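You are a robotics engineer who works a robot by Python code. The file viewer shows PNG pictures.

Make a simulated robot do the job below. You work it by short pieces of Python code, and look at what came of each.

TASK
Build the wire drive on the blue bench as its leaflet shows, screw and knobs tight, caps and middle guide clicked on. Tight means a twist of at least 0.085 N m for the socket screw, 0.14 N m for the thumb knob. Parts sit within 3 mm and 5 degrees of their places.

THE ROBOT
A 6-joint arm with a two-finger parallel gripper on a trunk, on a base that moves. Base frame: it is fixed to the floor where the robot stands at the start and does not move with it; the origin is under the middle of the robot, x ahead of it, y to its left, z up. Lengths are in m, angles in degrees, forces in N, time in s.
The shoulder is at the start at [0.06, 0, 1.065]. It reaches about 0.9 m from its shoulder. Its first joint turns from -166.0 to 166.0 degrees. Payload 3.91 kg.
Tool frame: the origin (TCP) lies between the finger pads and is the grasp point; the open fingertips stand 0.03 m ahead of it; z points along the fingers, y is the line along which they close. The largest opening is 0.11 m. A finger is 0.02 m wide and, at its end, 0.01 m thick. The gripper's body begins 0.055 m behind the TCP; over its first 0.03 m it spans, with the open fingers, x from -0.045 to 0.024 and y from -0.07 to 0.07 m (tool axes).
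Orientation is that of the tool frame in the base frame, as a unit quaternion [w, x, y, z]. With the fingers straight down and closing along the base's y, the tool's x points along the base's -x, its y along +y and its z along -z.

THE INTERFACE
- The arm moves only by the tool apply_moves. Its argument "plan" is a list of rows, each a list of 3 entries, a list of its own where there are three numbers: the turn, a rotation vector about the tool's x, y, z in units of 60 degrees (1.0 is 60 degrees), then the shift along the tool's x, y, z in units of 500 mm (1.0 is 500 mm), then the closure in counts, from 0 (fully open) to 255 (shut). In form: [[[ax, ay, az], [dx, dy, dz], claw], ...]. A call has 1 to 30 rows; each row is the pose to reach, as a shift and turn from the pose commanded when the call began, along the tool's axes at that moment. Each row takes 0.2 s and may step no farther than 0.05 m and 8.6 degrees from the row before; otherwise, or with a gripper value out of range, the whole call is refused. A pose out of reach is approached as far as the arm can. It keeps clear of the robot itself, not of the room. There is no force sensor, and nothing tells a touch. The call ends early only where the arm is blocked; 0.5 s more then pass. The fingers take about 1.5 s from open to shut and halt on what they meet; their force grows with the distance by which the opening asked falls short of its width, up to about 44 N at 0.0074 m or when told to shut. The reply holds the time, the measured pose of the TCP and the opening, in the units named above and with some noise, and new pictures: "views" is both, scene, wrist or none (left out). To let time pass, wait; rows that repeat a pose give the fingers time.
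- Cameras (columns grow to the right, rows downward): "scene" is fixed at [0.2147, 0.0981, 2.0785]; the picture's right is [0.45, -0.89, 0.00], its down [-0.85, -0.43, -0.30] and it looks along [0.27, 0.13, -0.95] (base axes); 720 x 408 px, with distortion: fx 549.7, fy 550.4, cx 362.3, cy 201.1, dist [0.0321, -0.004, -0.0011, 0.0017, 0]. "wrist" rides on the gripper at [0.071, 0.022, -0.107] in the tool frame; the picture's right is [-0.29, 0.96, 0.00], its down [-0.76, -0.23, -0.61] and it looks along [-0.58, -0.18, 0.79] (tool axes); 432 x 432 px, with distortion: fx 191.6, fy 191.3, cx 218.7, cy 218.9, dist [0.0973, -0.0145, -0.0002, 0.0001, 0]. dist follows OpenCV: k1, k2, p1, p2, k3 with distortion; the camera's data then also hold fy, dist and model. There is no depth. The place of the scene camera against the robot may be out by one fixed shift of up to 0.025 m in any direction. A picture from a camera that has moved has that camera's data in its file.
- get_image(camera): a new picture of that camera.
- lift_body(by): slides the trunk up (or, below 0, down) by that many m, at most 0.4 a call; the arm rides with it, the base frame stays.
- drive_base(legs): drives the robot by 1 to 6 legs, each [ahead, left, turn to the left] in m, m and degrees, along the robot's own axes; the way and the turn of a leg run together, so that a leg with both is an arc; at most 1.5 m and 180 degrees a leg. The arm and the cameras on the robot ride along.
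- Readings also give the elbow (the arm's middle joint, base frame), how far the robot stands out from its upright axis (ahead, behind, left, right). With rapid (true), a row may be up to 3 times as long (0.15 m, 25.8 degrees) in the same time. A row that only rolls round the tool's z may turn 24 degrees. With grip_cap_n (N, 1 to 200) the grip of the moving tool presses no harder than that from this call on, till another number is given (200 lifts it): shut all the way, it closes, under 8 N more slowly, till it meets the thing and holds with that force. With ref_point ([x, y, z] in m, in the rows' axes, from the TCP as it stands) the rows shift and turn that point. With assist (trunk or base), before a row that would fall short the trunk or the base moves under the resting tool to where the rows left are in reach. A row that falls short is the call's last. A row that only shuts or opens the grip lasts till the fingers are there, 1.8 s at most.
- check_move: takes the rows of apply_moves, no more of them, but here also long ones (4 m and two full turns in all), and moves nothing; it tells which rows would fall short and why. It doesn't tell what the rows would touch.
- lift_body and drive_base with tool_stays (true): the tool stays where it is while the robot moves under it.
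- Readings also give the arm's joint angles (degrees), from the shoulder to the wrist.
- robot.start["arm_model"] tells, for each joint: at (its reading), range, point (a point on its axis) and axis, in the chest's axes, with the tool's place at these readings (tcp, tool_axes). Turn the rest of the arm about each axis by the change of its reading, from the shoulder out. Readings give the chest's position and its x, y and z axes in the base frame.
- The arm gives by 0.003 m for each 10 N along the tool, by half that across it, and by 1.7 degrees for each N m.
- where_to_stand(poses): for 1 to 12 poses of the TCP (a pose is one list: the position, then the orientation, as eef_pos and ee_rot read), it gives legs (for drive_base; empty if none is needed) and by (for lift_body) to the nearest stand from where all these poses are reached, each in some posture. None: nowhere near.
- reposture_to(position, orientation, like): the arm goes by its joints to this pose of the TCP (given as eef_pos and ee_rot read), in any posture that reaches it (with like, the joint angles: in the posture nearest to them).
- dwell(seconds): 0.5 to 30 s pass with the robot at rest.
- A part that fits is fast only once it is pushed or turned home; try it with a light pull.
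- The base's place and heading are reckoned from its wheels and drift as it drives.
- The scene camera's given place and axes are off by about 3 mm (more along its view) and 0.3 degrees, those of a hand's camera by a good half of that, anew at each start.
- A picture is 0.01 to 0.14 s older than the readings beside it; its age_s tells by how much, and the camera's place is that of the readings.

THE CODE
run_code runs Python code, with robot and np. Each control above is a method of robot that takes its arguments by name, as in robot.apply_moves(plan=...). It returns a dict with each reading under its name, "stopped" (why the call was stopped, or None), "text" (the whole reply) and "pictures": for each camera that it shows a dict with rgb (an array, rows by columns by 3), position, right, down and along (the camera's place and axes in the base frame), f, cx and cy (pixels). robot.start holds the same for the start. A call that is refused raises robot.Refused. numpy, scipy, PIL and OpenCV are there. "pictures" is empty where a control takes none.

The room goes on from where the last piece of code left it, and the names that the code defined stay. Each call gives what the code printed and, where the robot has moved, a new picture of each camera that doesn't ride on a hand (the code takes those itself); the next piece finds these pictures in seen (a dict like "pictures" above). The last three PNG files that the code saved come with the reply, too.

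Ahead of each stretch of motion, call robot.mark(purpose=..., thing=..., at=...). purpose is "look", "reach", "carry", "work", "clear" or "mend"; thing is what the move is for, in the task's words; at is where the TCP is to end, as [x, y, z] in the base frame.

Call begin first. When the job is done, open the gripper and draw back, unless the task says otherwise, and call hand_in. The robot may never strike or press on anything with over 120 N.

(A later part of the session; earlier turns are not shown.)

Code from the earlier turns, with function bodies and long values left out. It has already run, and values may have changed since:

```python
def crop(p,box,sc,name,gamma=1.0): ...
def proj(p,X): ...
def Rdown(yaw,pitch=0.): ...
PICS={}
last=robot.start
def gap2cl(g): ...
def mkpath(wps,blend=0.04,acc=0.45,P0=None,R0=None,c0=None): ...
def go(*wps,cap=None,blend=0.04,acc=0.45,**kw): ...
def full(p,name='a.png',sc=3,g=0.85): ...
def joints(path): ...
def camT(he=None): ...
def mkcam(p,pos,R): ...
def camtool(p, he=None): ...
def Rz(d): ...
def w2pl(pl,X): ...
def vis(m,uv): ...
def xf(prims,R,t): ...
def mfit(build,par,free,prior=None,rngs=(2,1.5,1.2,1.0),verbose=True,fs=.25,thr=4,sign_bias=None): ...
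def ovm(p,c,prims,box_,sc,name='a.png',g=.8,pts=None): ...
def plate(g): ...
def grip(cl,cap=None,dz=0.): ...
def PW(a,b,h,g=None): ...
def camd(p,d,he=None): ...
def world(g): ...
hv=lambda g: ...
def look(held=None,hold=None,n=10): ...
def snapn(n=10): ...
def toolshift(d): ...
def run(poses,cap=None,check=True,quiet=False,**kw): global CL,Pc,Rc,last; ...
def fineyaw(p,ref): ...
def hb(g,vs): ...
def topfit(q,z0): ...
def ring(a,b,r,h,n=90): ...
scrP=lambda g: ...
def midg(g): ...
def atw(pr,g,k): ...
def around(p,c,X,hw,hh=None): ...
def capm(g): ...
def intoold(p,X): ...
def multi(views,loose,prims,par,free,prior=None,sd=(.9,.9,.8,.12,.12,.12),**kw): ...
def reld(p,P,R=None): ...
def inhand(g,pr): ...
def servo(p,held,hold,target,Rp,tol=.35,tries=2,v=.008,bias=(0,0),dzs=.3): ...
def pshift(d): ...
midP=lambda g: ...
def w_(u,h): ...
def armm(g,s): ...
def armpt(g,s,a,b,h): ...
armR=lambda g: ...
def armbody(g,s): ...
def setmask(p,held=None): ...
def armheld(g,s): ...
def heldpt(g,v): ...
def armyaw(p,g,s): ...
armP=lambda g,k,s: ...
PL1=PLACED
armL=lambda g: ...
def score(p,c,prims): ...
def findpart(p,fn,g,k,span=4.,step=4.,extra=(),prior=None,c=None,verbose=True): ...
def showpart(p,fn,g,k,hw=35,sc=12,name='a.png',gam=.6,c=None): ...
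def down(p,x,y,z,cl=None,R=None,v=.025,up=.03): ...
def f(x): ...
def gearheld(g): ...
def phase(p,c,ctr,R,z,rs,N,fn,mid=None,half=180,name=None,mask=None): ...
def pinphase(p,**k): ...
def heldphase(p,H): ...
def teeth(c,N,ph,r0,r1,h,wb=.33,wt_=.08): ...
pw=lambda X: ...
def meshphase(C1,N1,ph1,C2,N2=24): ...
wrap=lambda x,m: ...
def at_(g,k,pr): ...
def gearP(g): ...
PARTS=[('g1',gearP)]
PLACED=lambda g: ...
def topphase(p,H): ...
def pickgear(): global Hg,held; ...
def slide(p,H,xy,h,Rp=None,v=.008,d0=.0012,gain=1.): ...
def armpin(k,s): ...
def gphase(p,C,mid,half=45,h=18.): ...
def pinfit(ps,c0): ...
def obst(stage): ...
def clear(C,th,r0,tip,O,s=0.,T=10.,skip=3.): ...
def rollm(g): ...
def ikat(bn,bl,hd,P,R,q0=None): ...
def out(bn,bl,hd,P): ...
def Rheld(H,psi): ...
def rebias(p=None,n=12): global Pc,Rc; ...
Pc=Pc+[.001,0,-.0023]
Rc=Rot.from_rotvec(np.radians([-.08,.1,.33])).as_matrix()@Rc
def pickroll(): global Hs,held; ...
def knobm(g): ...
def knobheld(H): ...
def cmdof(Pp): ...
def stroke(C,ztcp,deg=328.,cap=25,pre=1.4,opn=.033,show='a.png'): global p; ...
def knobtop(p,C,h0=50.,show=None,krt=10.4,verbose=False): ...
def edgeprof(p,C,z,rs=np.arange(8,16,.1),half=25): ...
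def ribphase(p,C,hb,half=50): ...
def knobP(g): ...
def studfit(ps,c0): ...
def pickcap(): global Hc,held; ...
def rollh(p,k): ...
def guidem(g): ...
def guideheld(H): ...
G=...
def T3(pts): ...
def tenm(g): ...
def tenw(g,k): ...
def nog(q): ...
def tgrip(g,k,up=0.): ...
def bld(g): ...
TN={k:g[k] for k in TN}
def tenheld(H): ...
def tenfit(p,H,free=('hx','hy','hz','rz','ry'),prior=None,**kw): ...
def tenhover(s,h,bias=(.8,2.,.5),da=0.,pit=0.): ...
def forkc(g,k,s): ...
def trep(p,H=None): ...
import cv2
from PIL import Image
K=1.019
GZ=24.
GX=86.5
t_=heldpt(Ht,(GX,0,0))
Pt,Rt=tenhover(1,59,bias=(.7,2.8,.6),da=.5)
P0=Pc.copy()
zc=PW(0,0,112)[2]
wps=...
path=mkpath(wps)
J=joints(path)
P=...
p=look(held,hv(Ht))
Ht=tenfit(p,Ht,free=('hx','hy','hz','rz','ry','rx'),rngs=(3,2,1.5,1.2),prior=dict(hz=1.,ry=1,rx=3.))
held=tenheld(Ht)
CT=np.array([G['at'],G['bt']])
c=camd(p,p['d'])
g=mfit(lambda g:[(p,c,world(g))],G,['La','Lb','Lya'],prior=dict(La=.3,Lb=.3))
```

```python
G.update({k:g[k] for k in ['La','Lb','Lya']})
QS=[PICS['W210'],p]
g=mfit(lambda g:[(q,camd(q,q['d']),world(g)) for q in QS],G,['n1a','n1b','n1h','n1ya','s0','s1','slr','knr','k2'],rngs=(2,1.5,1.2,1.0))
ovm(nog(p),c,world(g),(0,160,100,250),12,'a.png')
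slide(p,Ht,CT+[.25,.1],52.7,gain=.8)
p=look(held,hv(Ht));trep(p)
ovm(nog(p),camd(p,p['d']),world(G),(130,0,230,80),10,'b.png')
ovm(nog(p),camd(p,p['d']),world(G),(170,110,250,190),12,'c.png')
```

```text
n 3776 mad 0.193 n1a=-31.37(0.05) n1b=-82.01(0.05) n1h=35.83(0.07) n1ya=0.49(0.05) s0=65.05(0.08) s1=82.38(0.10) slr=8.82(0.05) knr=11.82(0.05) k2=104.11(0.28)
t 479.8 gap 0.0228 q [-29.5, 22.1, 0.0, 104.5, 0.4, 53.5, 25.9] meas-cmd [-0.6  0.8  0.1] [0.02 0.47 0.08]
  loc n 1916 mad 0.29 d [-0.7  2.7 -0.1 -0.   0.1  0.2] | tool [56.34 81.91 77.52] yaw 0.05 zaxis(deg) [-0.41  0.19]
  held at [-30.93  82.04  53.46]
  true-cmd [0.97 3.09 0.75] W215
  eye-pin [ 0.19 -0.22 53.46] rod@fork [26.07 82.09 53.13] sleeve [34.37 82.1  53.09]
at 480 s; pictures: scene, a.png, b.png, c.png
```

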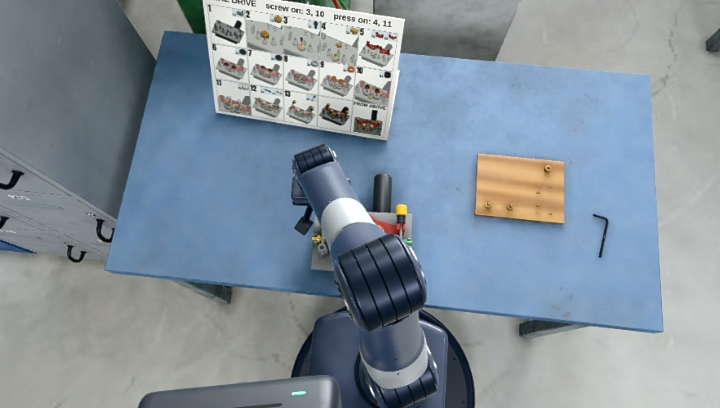

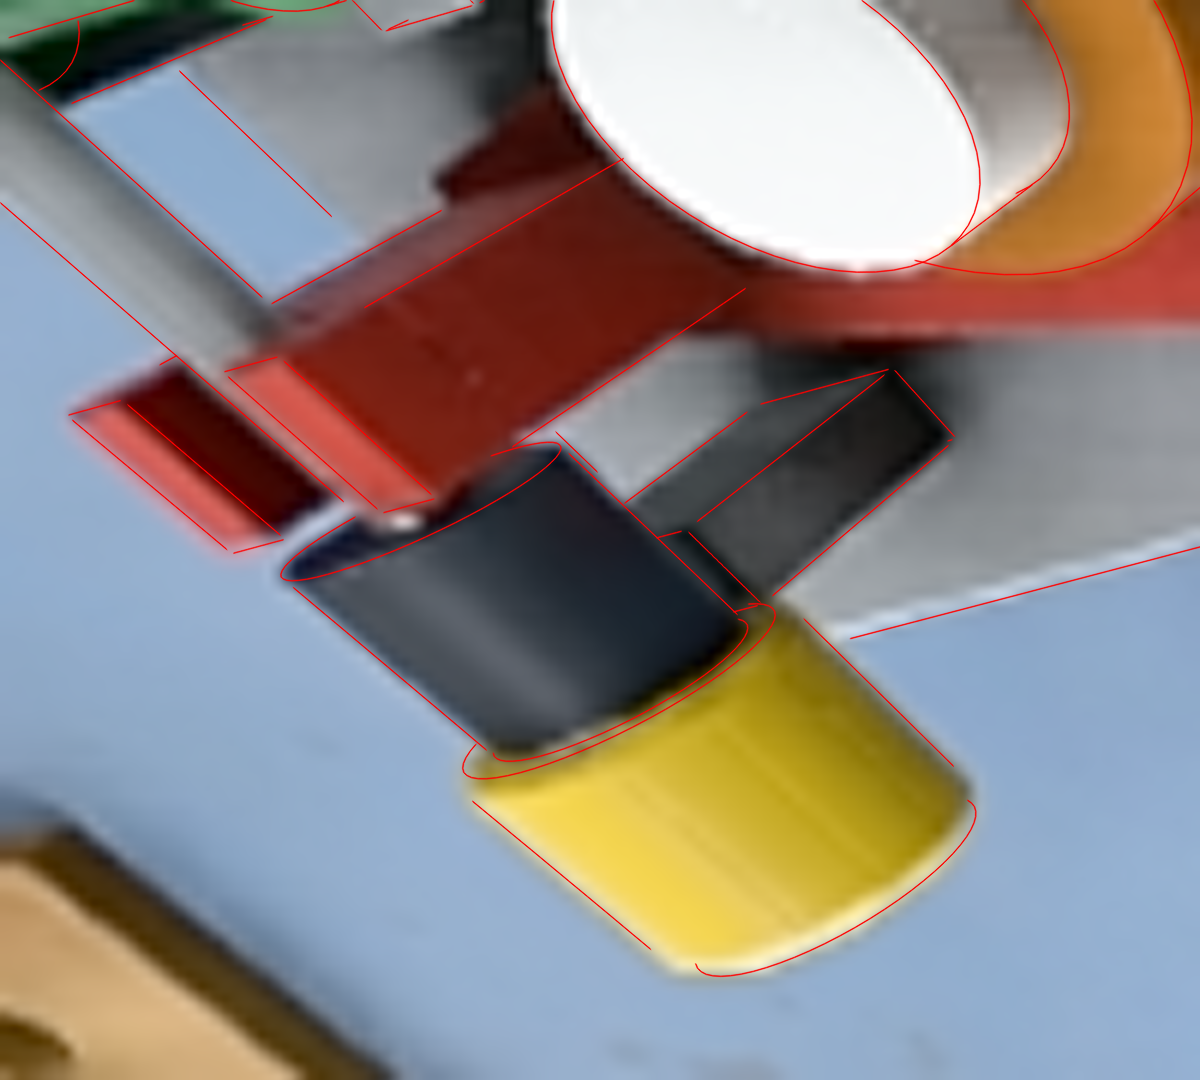

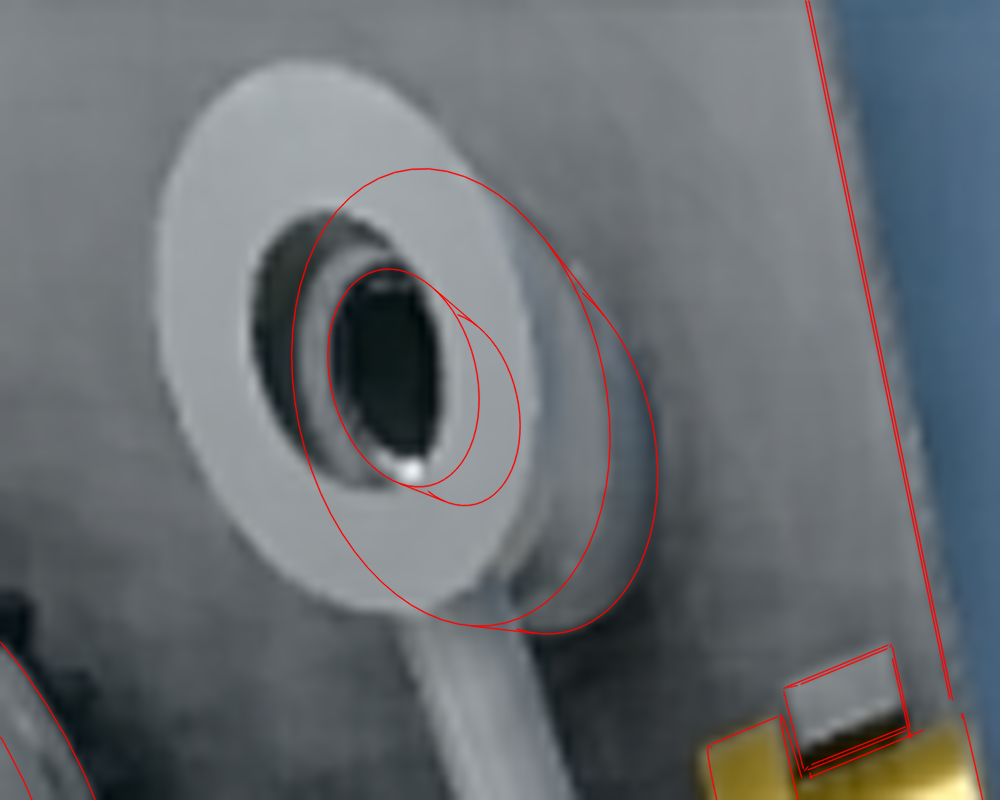

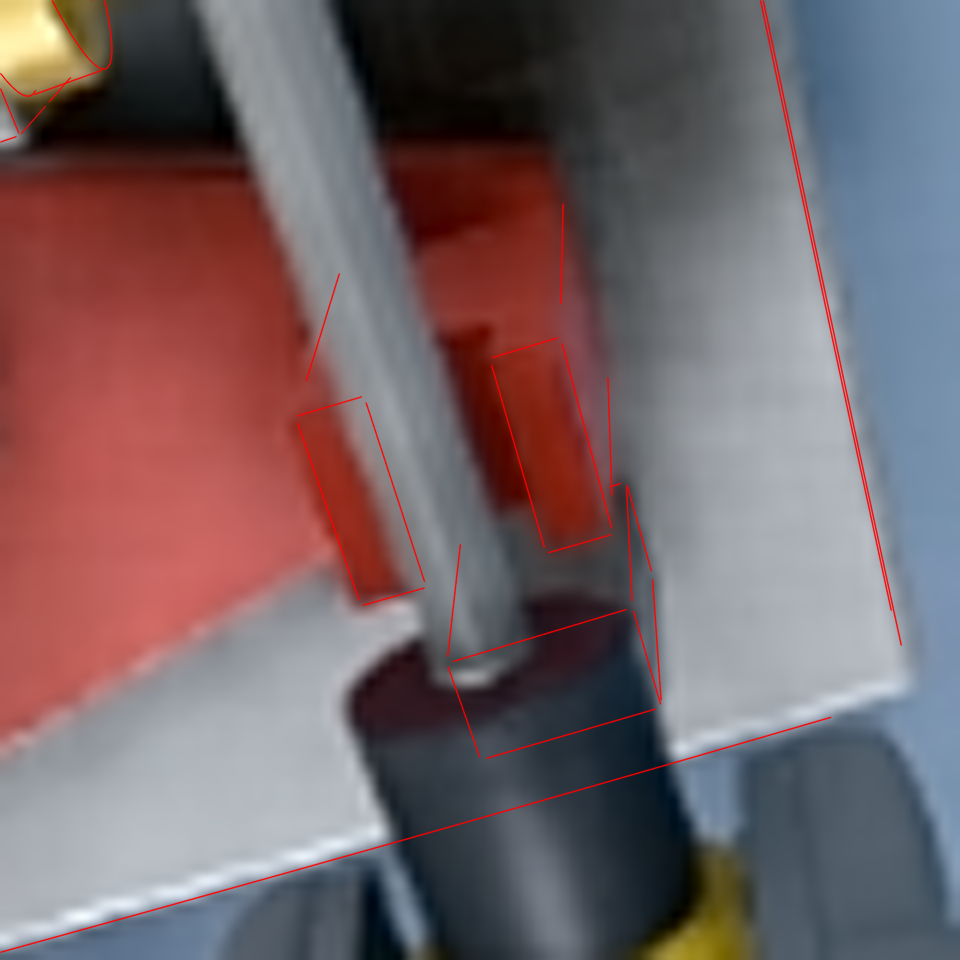

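```python
G.update({k:g[k] for k in ['n1a','n1b','n1h','n1ya','s0','s1','slr','knr','k2']})
slide(p,Ht,CT+[.3,.1],46.5,gain=.7,v=.006,d0=.0008)
p=look(held,hv(Ht))
H2=tenfit(p,Ht,free=('hx','hy','hz','rz','ry'),rngs=(3,2,1.5,1.2),prior=dict(hz=3.,ry=2));trep(p,H2)
crop(p,(110,0,330,230),5,'a.png',.8)
```

```text
t 480.5 gap 0.0228 q [-29.4, 23.1, 0.0, 104.8, 0.6, 52.5, 25.8] meas-cmd [-0.4 -0.1 -0.4] [-0.01  0.58 -0.14]
  loc n 1835 mad 0.28 d [ 0.1  3.3 -0.1 -0.1 -0.   0.1] | tool [56.48 81.83 69.64] yaw -0.07 zaxis(deg) [-0.65  0.11]
  held at [-30.89  82.12  45.95]
  true-cmd [ 1.03  2.8  -0.16] W216
n 297 mad 0.104 hx=87.09(0.03) hy=0.20(0.05) hz=24.16(0.25) rz=-0.06(0.06) ry=0.26(0.24)
  eye-pin [ 0.24 -0.06 46.47] rod@fork [26.12 82.06 45.57] sleeve [34.41 82.04 45.44]
at 481 s; pictures: scene, a.png
```

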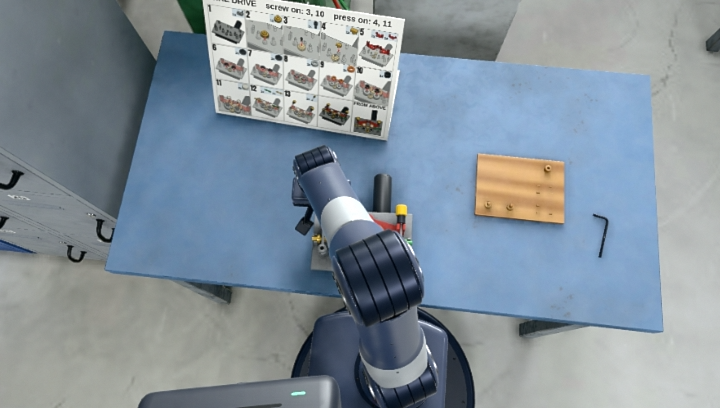

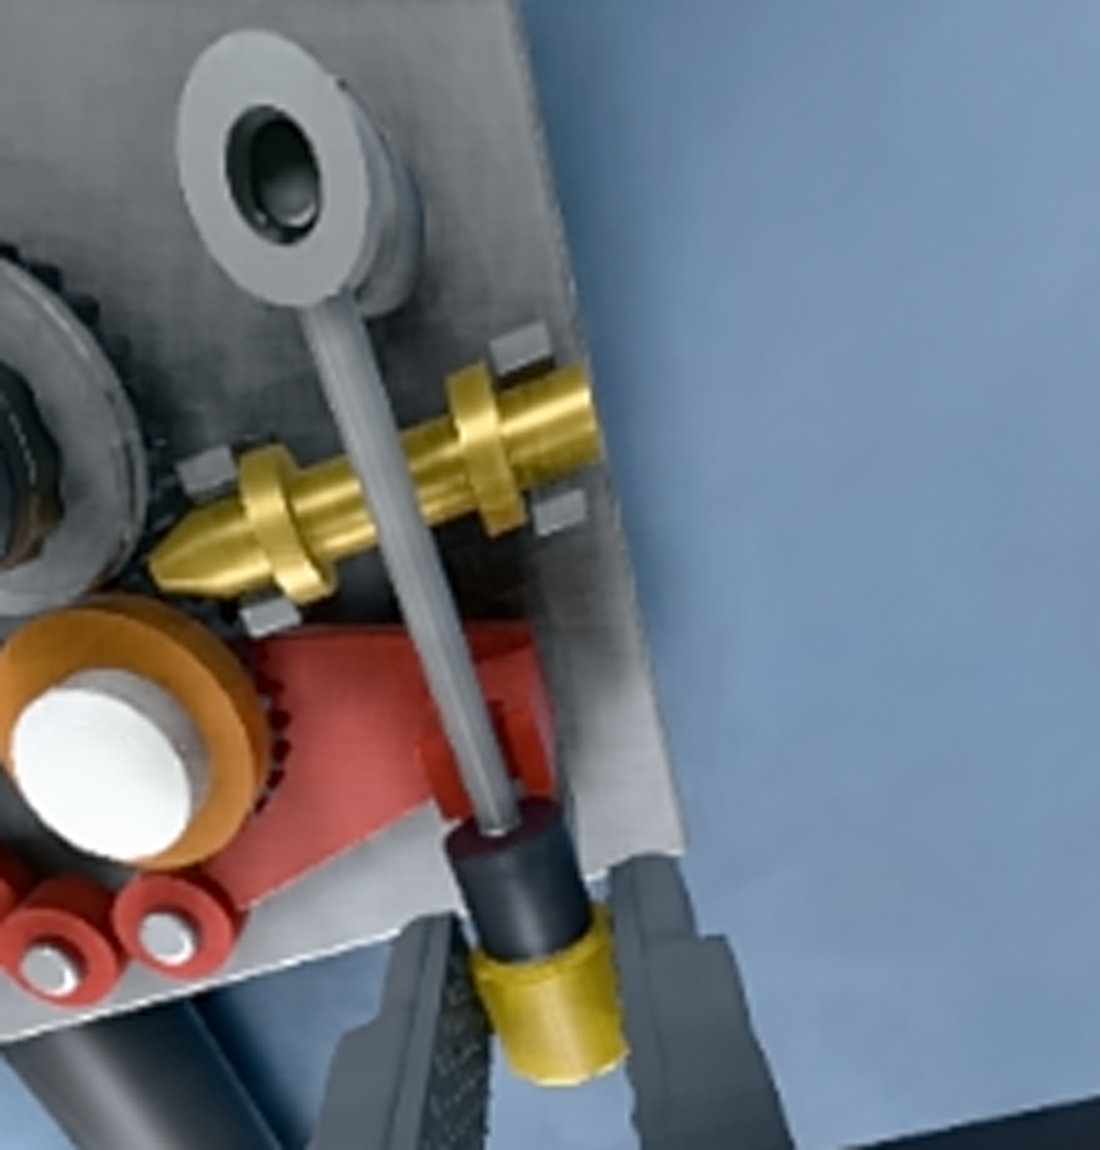

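```python
slide(p,Ht,CT+[.25,.1],35.4,gain=.7,v=.006,d0=.0015)
p=look(held,hv(Ht))
H2=tenfit(p,Ht,free=('hx','hy','hz','rz','ry'),rngs=(3,2,1.5,1.2),prior=dict(hz=3.,ry=2));trep(p,H2)
crop(p,(110,0,330,230),5,'a.png',.8)
```

```text
t 481.4 gap 0.0228 q [-29.5, 24.3, 0.0, 105.5, 0.5, 50.5, 25.9] meas-cmd [-0.2  1.6  1.8] [0.02 0.47 0.2 ]
  loc n 1704 mad 0.30 d [ 0.1  2.1 -1.1 -0.1 -0.   0.1] | tool [56.34 82.32 59.48] yaw 0.08 zaxis(deg) [-0.38  0.08]
  held at [-30.92  82.35  35.37]
  true-cmd [0.87 3.11 0.23] W217
n 287 mad 0.130 hx=87.12(0.03) hy=0.16(0.05) hz=24.32(0.24) rz=-0.02(0.06) ry=0.19(0.26)
  eye-pin [ 0.18  0.13 35.73] rod@fork [26.06 82.44 35.17] sleeve [34.36 82.45 35.09]
at 481 s; pictures: scene, a.png
```

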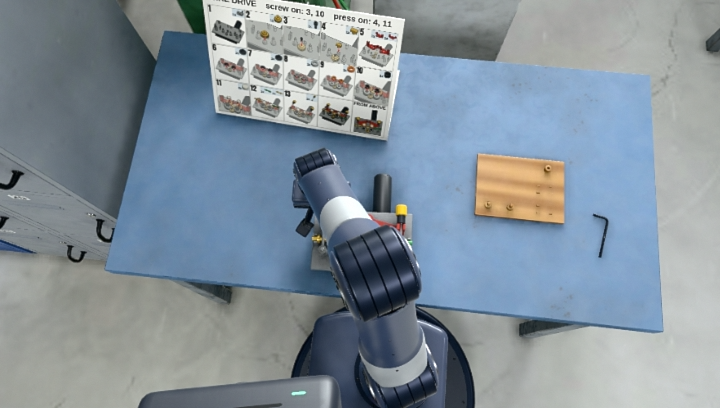

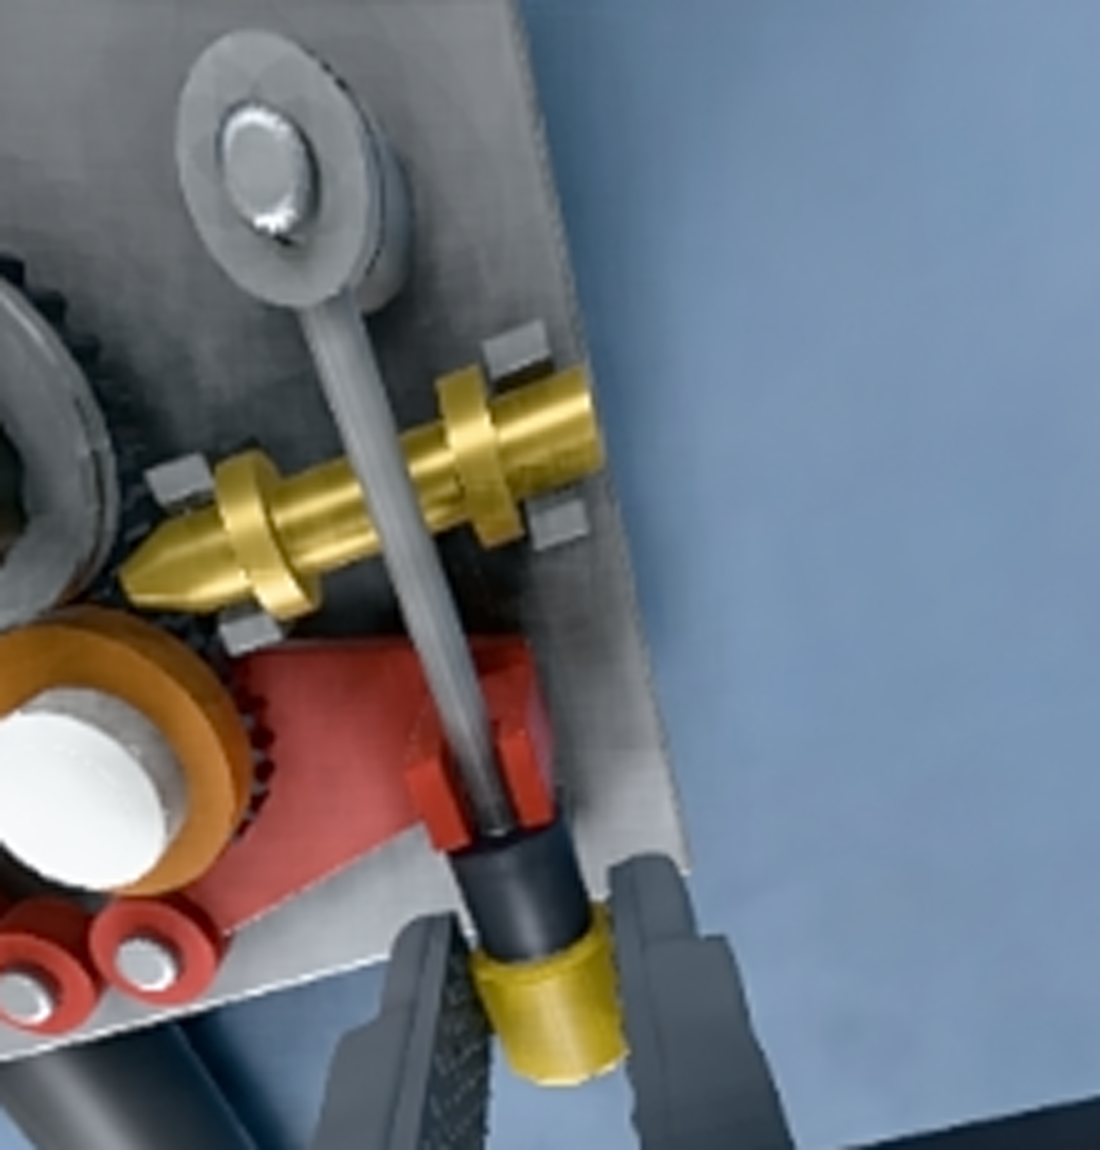

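```python
P1=Pc.copy()
robot.mark(purpose='clear',thing='tensioner',at=(P1+[0,0,.075]).tolist())
run([(P1,Rc,gap2cl(.034))])
go(dict(P=P1+[0,0,.02],v=.014,b=.005),dict(P=P1+[0,0,.075],v=.03,cl=gap2cl(.06)))
p=look()
G.update(n2a=G['at'],n2b=G['bt'],n2h=35.8,n2ya=0.)
PARTS.append(('n2',tenm))
c=camd(p,p['d'])
g=mfit(lambda g:[(p,c,world(g))],G,['n2a','n2b','n2h','n2ya'])
G.update({k:g[k] for k in ['n2a','n2b','n2h','n2ya']})
crop(p,(0,10,270,250),5,'a.png',.8)
ovm(p,c,world(g),(0,10,270,250),5,'b.png')
```

```text
t 481.9 gap 0.0337 q [-29.5, 24.4, 0.0, 105.4, 0.4, 50.5, 25.9] meas-cmd [ 1.2  1.4 -0. ] [-0.1   0.45  0.2 ]
t 483.4 gap 0.0595 q [-29.6, 16.4, 0.0, 100.0, 0.3, 63.8, 26.1] meas-cmd [-0.4  0.9  0.9] [0.02 0.47 0.08]
  loc n 2527 mad 0.24 d [-1.   2.  -0.6 -0.2  0.1  0.1] | tool [ 56.74  82.72 134.69] yaw 0.09 zaxis(deg) [-0.3  -0.14]
  true-cmd [1.27 3.51 0.44] W218
n 2723 mad 0.164 n2a=-30.75(0.04) n2b=82.52(0.05) n2h=35.60(0.27) n2ya=-0.01(0.06)
at 483 s; pictures: scene, a.png, b.png
```

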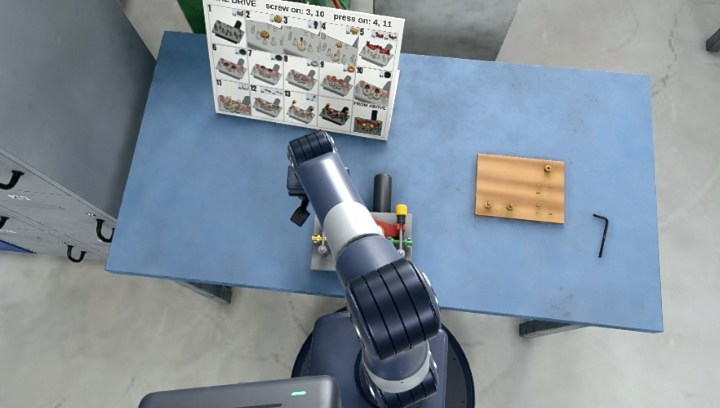

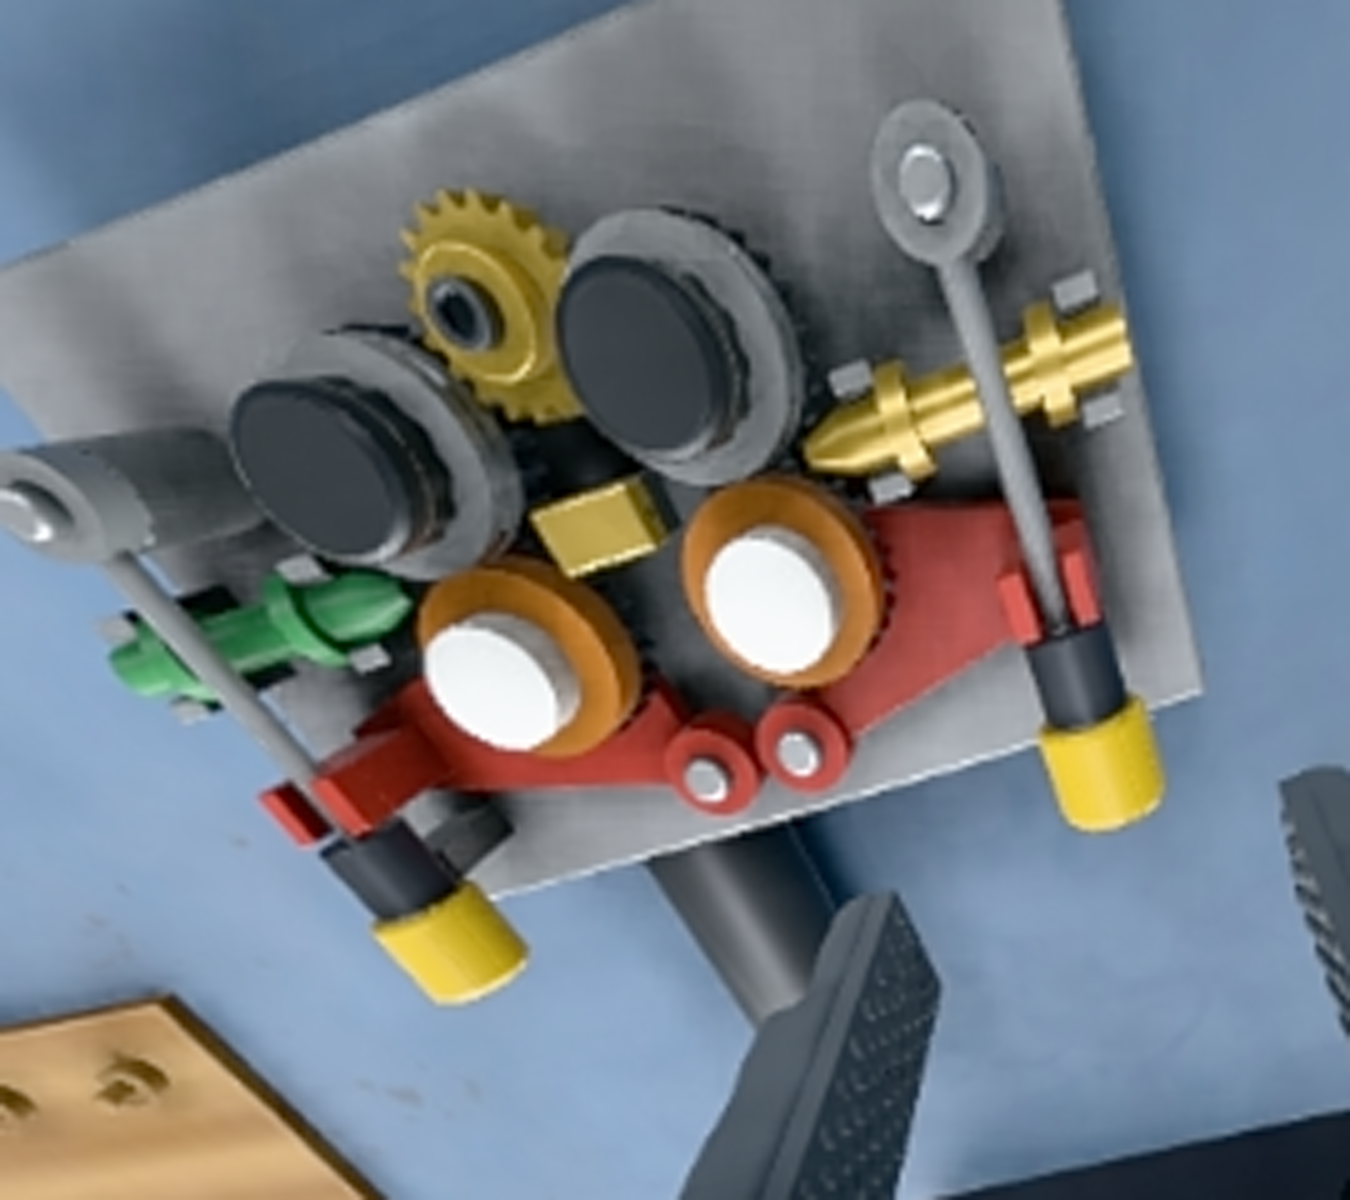

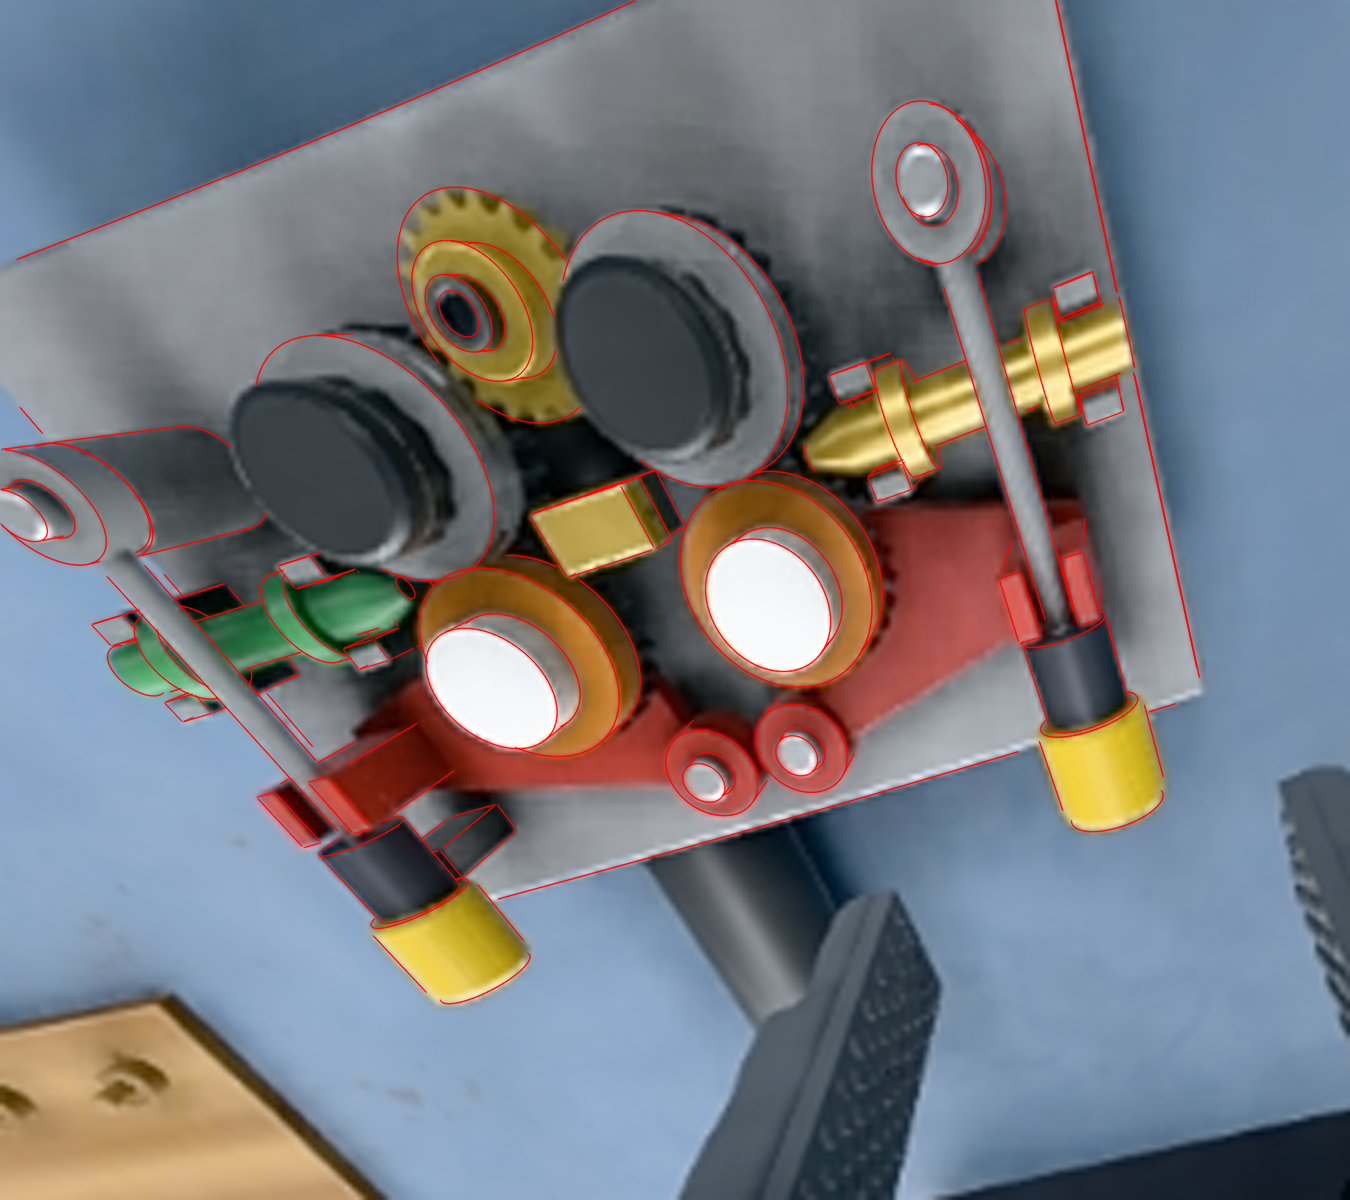

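View /workdir/runs/start0/leaf0.png

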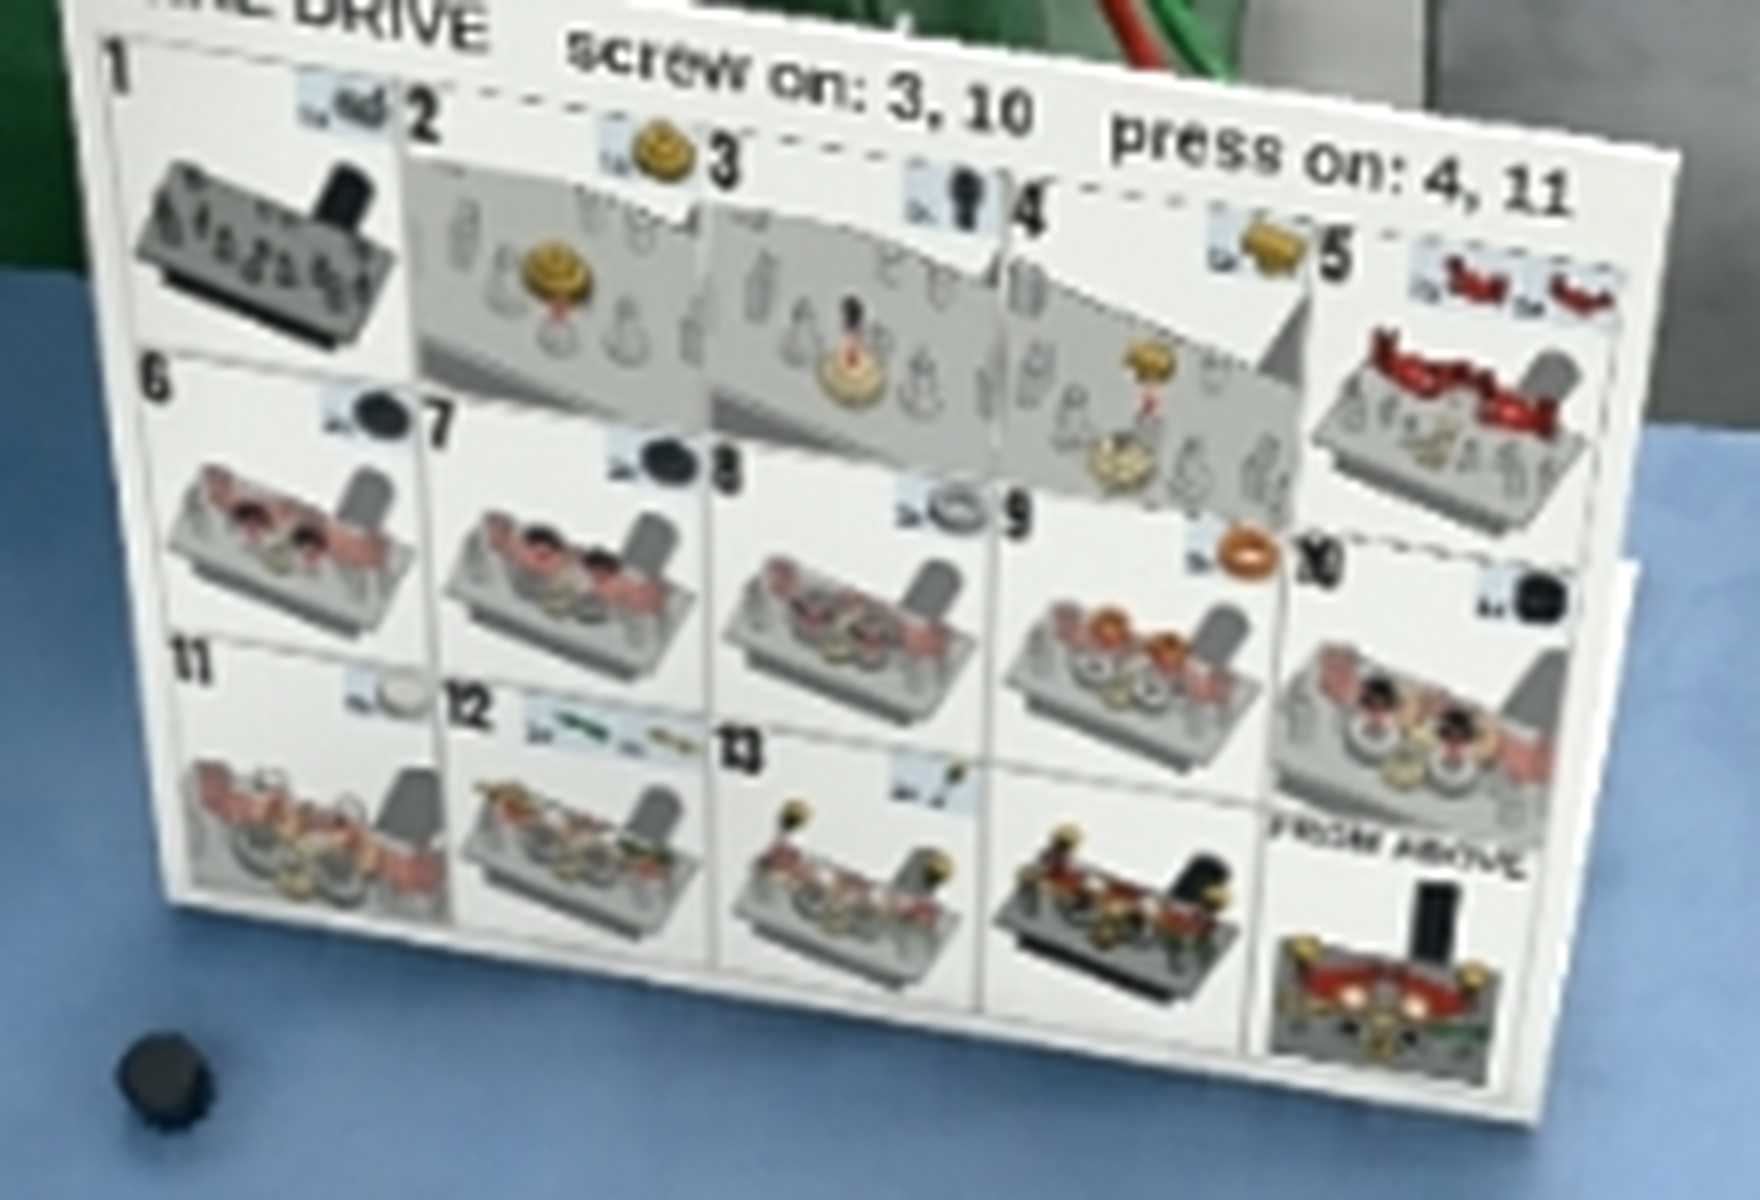

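```python
def camp(q):
    t,r=camT(None);return mkcam(q,q['Pp']/1000+q['Rp']@t,q['Rp']@r)
def plview(q,a,b,h,hw=9,n=120):
    s=np.linspace(-hw,hw,n);A,B=np.meshgrid(a-s,b-s,indexing='ij')
    uv=proj(camp(q),np.c_[A.ravel(),B.ravel(),np.full(A.size,h)]/1000).reshape(n,n,2).astype(np.float32)
    im=cv2.remap(np.asarray(q['rgb'],np.float32),uv[...,0],uv[...,1],cv2.INTER_CUBIC);return im,uv
ks=[k for k,q in PICS.items() if 'Pp' in q]
tiles=[]
for k in ks:
    q=PICS[k];im,uv=plview(q,-37.7,0,26.2)
    if uv.min()<3 or uv.max()>428: continue
    if 'gm' in q and not vis(q['gm'],uv[30:91:20,30:91:20].reshape(-1,2)).all(): continue
    im=np.clip((np.clip(im,0,255)/255)**.55*255,0,255).astype(np.uint8).copy();cv2.putText(im,k,(2,12),0,.45,(255,0,0),1);tiles.append(im)
print(len(tiles))
tiles=tiles[:30]+tiles[30:-6:4]+tiles[-6:]
while len(tiles)%10: tiles.append(tiles[0]*0)
Image.fromarray(np.vstack([np.hstack(tiles[i:i+10]) for i in range(0,len(tiles),10)])).save('a.png')
QS=[PICS[k] for k in ['W202','W210','W214','W218']]
def wq(g,k):
    return world(g) if k=='W218' else xf(plate(g)+PL1(g)+armP(g,'R',-1)+armP(g,'L',1)+[x for kk,f in PARTS if kk!='n2' and not(kk=='n1' and k=='W202') for x in at_(g,kk,f(g))],Rz(g['yaw']),np.array([g['x'],g['y'],g['z']]))
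fr_=['sz','pa','pb','pz','ma','mb','mz','mya']+[k+s for k in ['s1','s2','o1','o2','c1','c2','u1','u2'] for s in 'abh']+['Rya','Lya','Rh','Lh']
g=mfit(lambda g:[(PICS[k],camd(PICS[k],PICS[k]['d']),wq(g,k)) for k in ['W202','W210','W214','W218']],G,fr_,rngs=(1.5,1.2,1.0),verbose=False)
print({k:(round(float(g[k]),1),round(float(g[k]-G[k]),1)) for k in fr_})
```

```text
70
{'sz': (26.2, 0.0), 'pa': (-37.6, 0.1), 'pb': (0.0, -0.2), 'pz': (7.0, -1.0), 'ma': (-5.0, 0.0), 'mb': (0.1, 0.1), 'mz': (14.2, 0.1), 'mya': (-0.4, -0.4), 's1a': (-23.7, -0.2), 's1b': (-30.0, 0.0), 's1h': (18.1, 0.3), 's2a': (-23.8, -0.1), 's2b': (30.6, -0.0), 's2h': (18.1, 0.1), 'o1a': (13.3, 0.3), 'o1b': (29.5, 0.3), 'o1h': (18.0, -0.1), 'o2a': (12.5, 0.0), 'o2b': (-28.7, -0.1), 'o2h': (17.9, -0.1), 'c1a': (13.9, 0.1), 'c1b': (30.2, -0.0), 'c1h': (30.9, -0.1), 'c2a': (13.1, -0.1), 'c2b': (-29.5, -0.0), 'c2h': (30.9, -0.1), 'u1a': (-5.2, 0.4), 'u1b': (-78.5, 0.5), 'u1h': (24.2, 0.4), 'u2a': (-5.1, 0.0), 'u2b': (78.5, -0.4), 'u2h': (24.2, 0.4), 'Rya': (0.2, 0.0), 'Lya': (-1.2, -0.0), 'Rh': (-0.6, 0.1), 'Lh': (-0.5, -0.1)}
at 483 s; pictures: a.png
```

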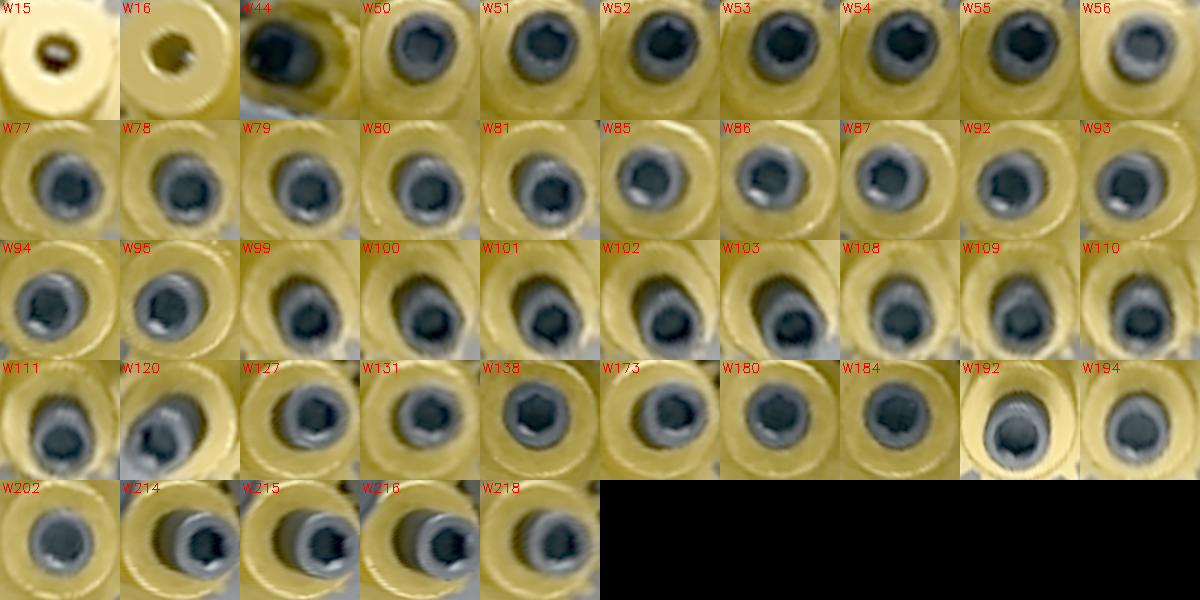

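```python
tiles=[]
for k in ['W50','W53','W55','W127','W138','W184','W214','W218']:
    im,uv=plview(PICS[k],-37.7,0,31.5,hw=7,n=300)
    im=np.clip((np.clip(im,0,255)/160)**.6*255,0,255).astype(np.uint8).copy();cv2.putText(im,k,(2,16),0,.6,(255,0,0),1);tiles.append(im)
Image.fromarray(np.vstack([np.hstack(tiles[:4]),np.hstack(tiles[4:])])).save('a.png')
q=PICS['W216'];ovm(nog(q),camd(q,q['d']),world(G),(10,20,110,110),12,'b.png')
```

```text
at 483 s; pictures: a.png, b.png
```

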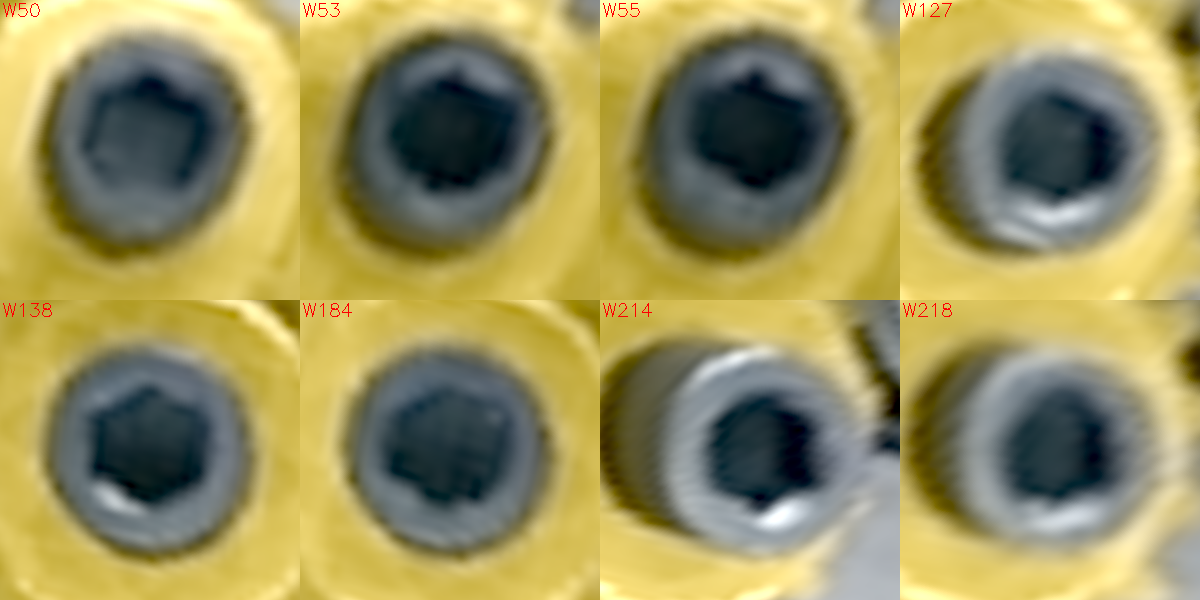

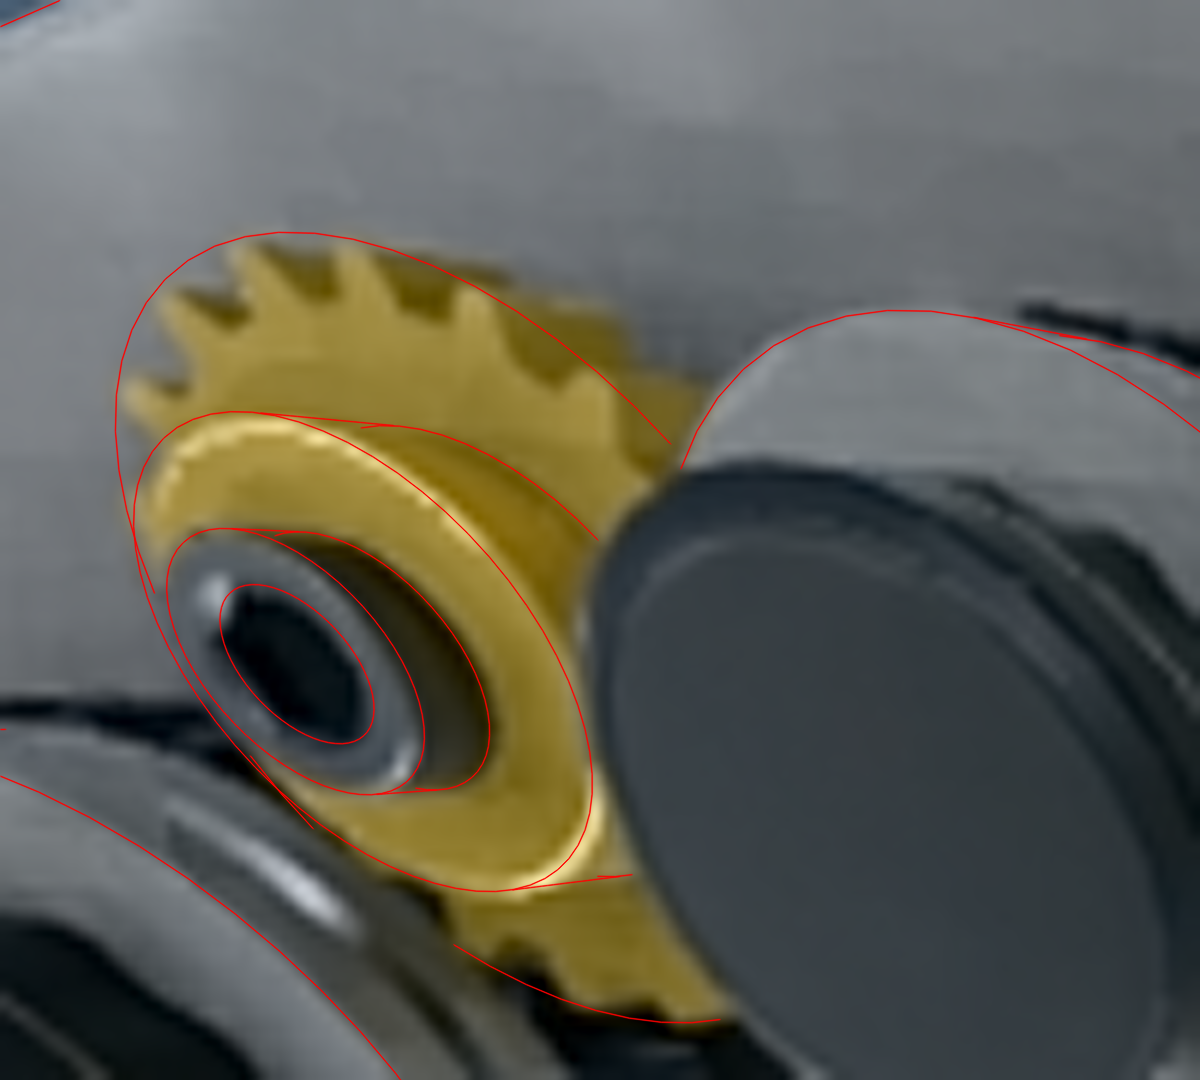

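```python
Pt=PW(20,215,225)
path=mkpath([dict(P=Pc+(Pt-Pc)*[.25,.25,.6],b=.05),dict(P=Pt,cl=0)]);J=joints(path);print(J.round(1))
assert J[:,-1].max()<1e-2
robot.mark(purpose='clear',thing='wire drive',at=Pt.tolist())
run(path)
ims=[robot.get_image(camera='scene')['pictures']['scene']['rgb'].astype(float) for i in range(10)]
im=np.mean(ims,0)[165:285,295:430]
Image.fromarray(np.clip(cv2.resize(im,None,fx=8,fy=8,interpolation=cv2.INTER_CUBIC),0,255).astype(np.uint8)).save('a.png')
p=snapn();full(p,'b.png',sc=3)
s0=np.asarray(robot.start['pictures']['scene']['rgb']);Image.fromarray(np.vstack([s0,np.mean(ims,0).astype(np.uint8)])).resize((1080,1224)).save('c.png')
```

```text
[[-30.6  15.6   0.   99.5   0.   64.9  27.3   0. ]
 [-33.2  14.2   0.   96.2   0.   69.5  29.9   0. ]
 [-38.5  14.1   0.   91.2   0.   74.6  35.2   0. ]
 [-44.4  15.9   0.   86.3   0.   77.7  41.1   0. ]
 [-48.1  17.6   0.   82.5   0.   79.9  44.7   0. ]
 [-49.2  18.2   0.   81.2   0.   80.6  45.9   0. ]]
t 484.9 gap 0.1097 q [-48.8, 18.5, 0.0, 80.7, 0.3, 81.1, 45.5] meas-cmd [ 1.6  0.8 -0.1] [-0.07  0.34 -0.03]
  W219 [ 393.1  442.3 1131.1]
at 485 s; pictures: scene, a.png, b.png, c.png
```

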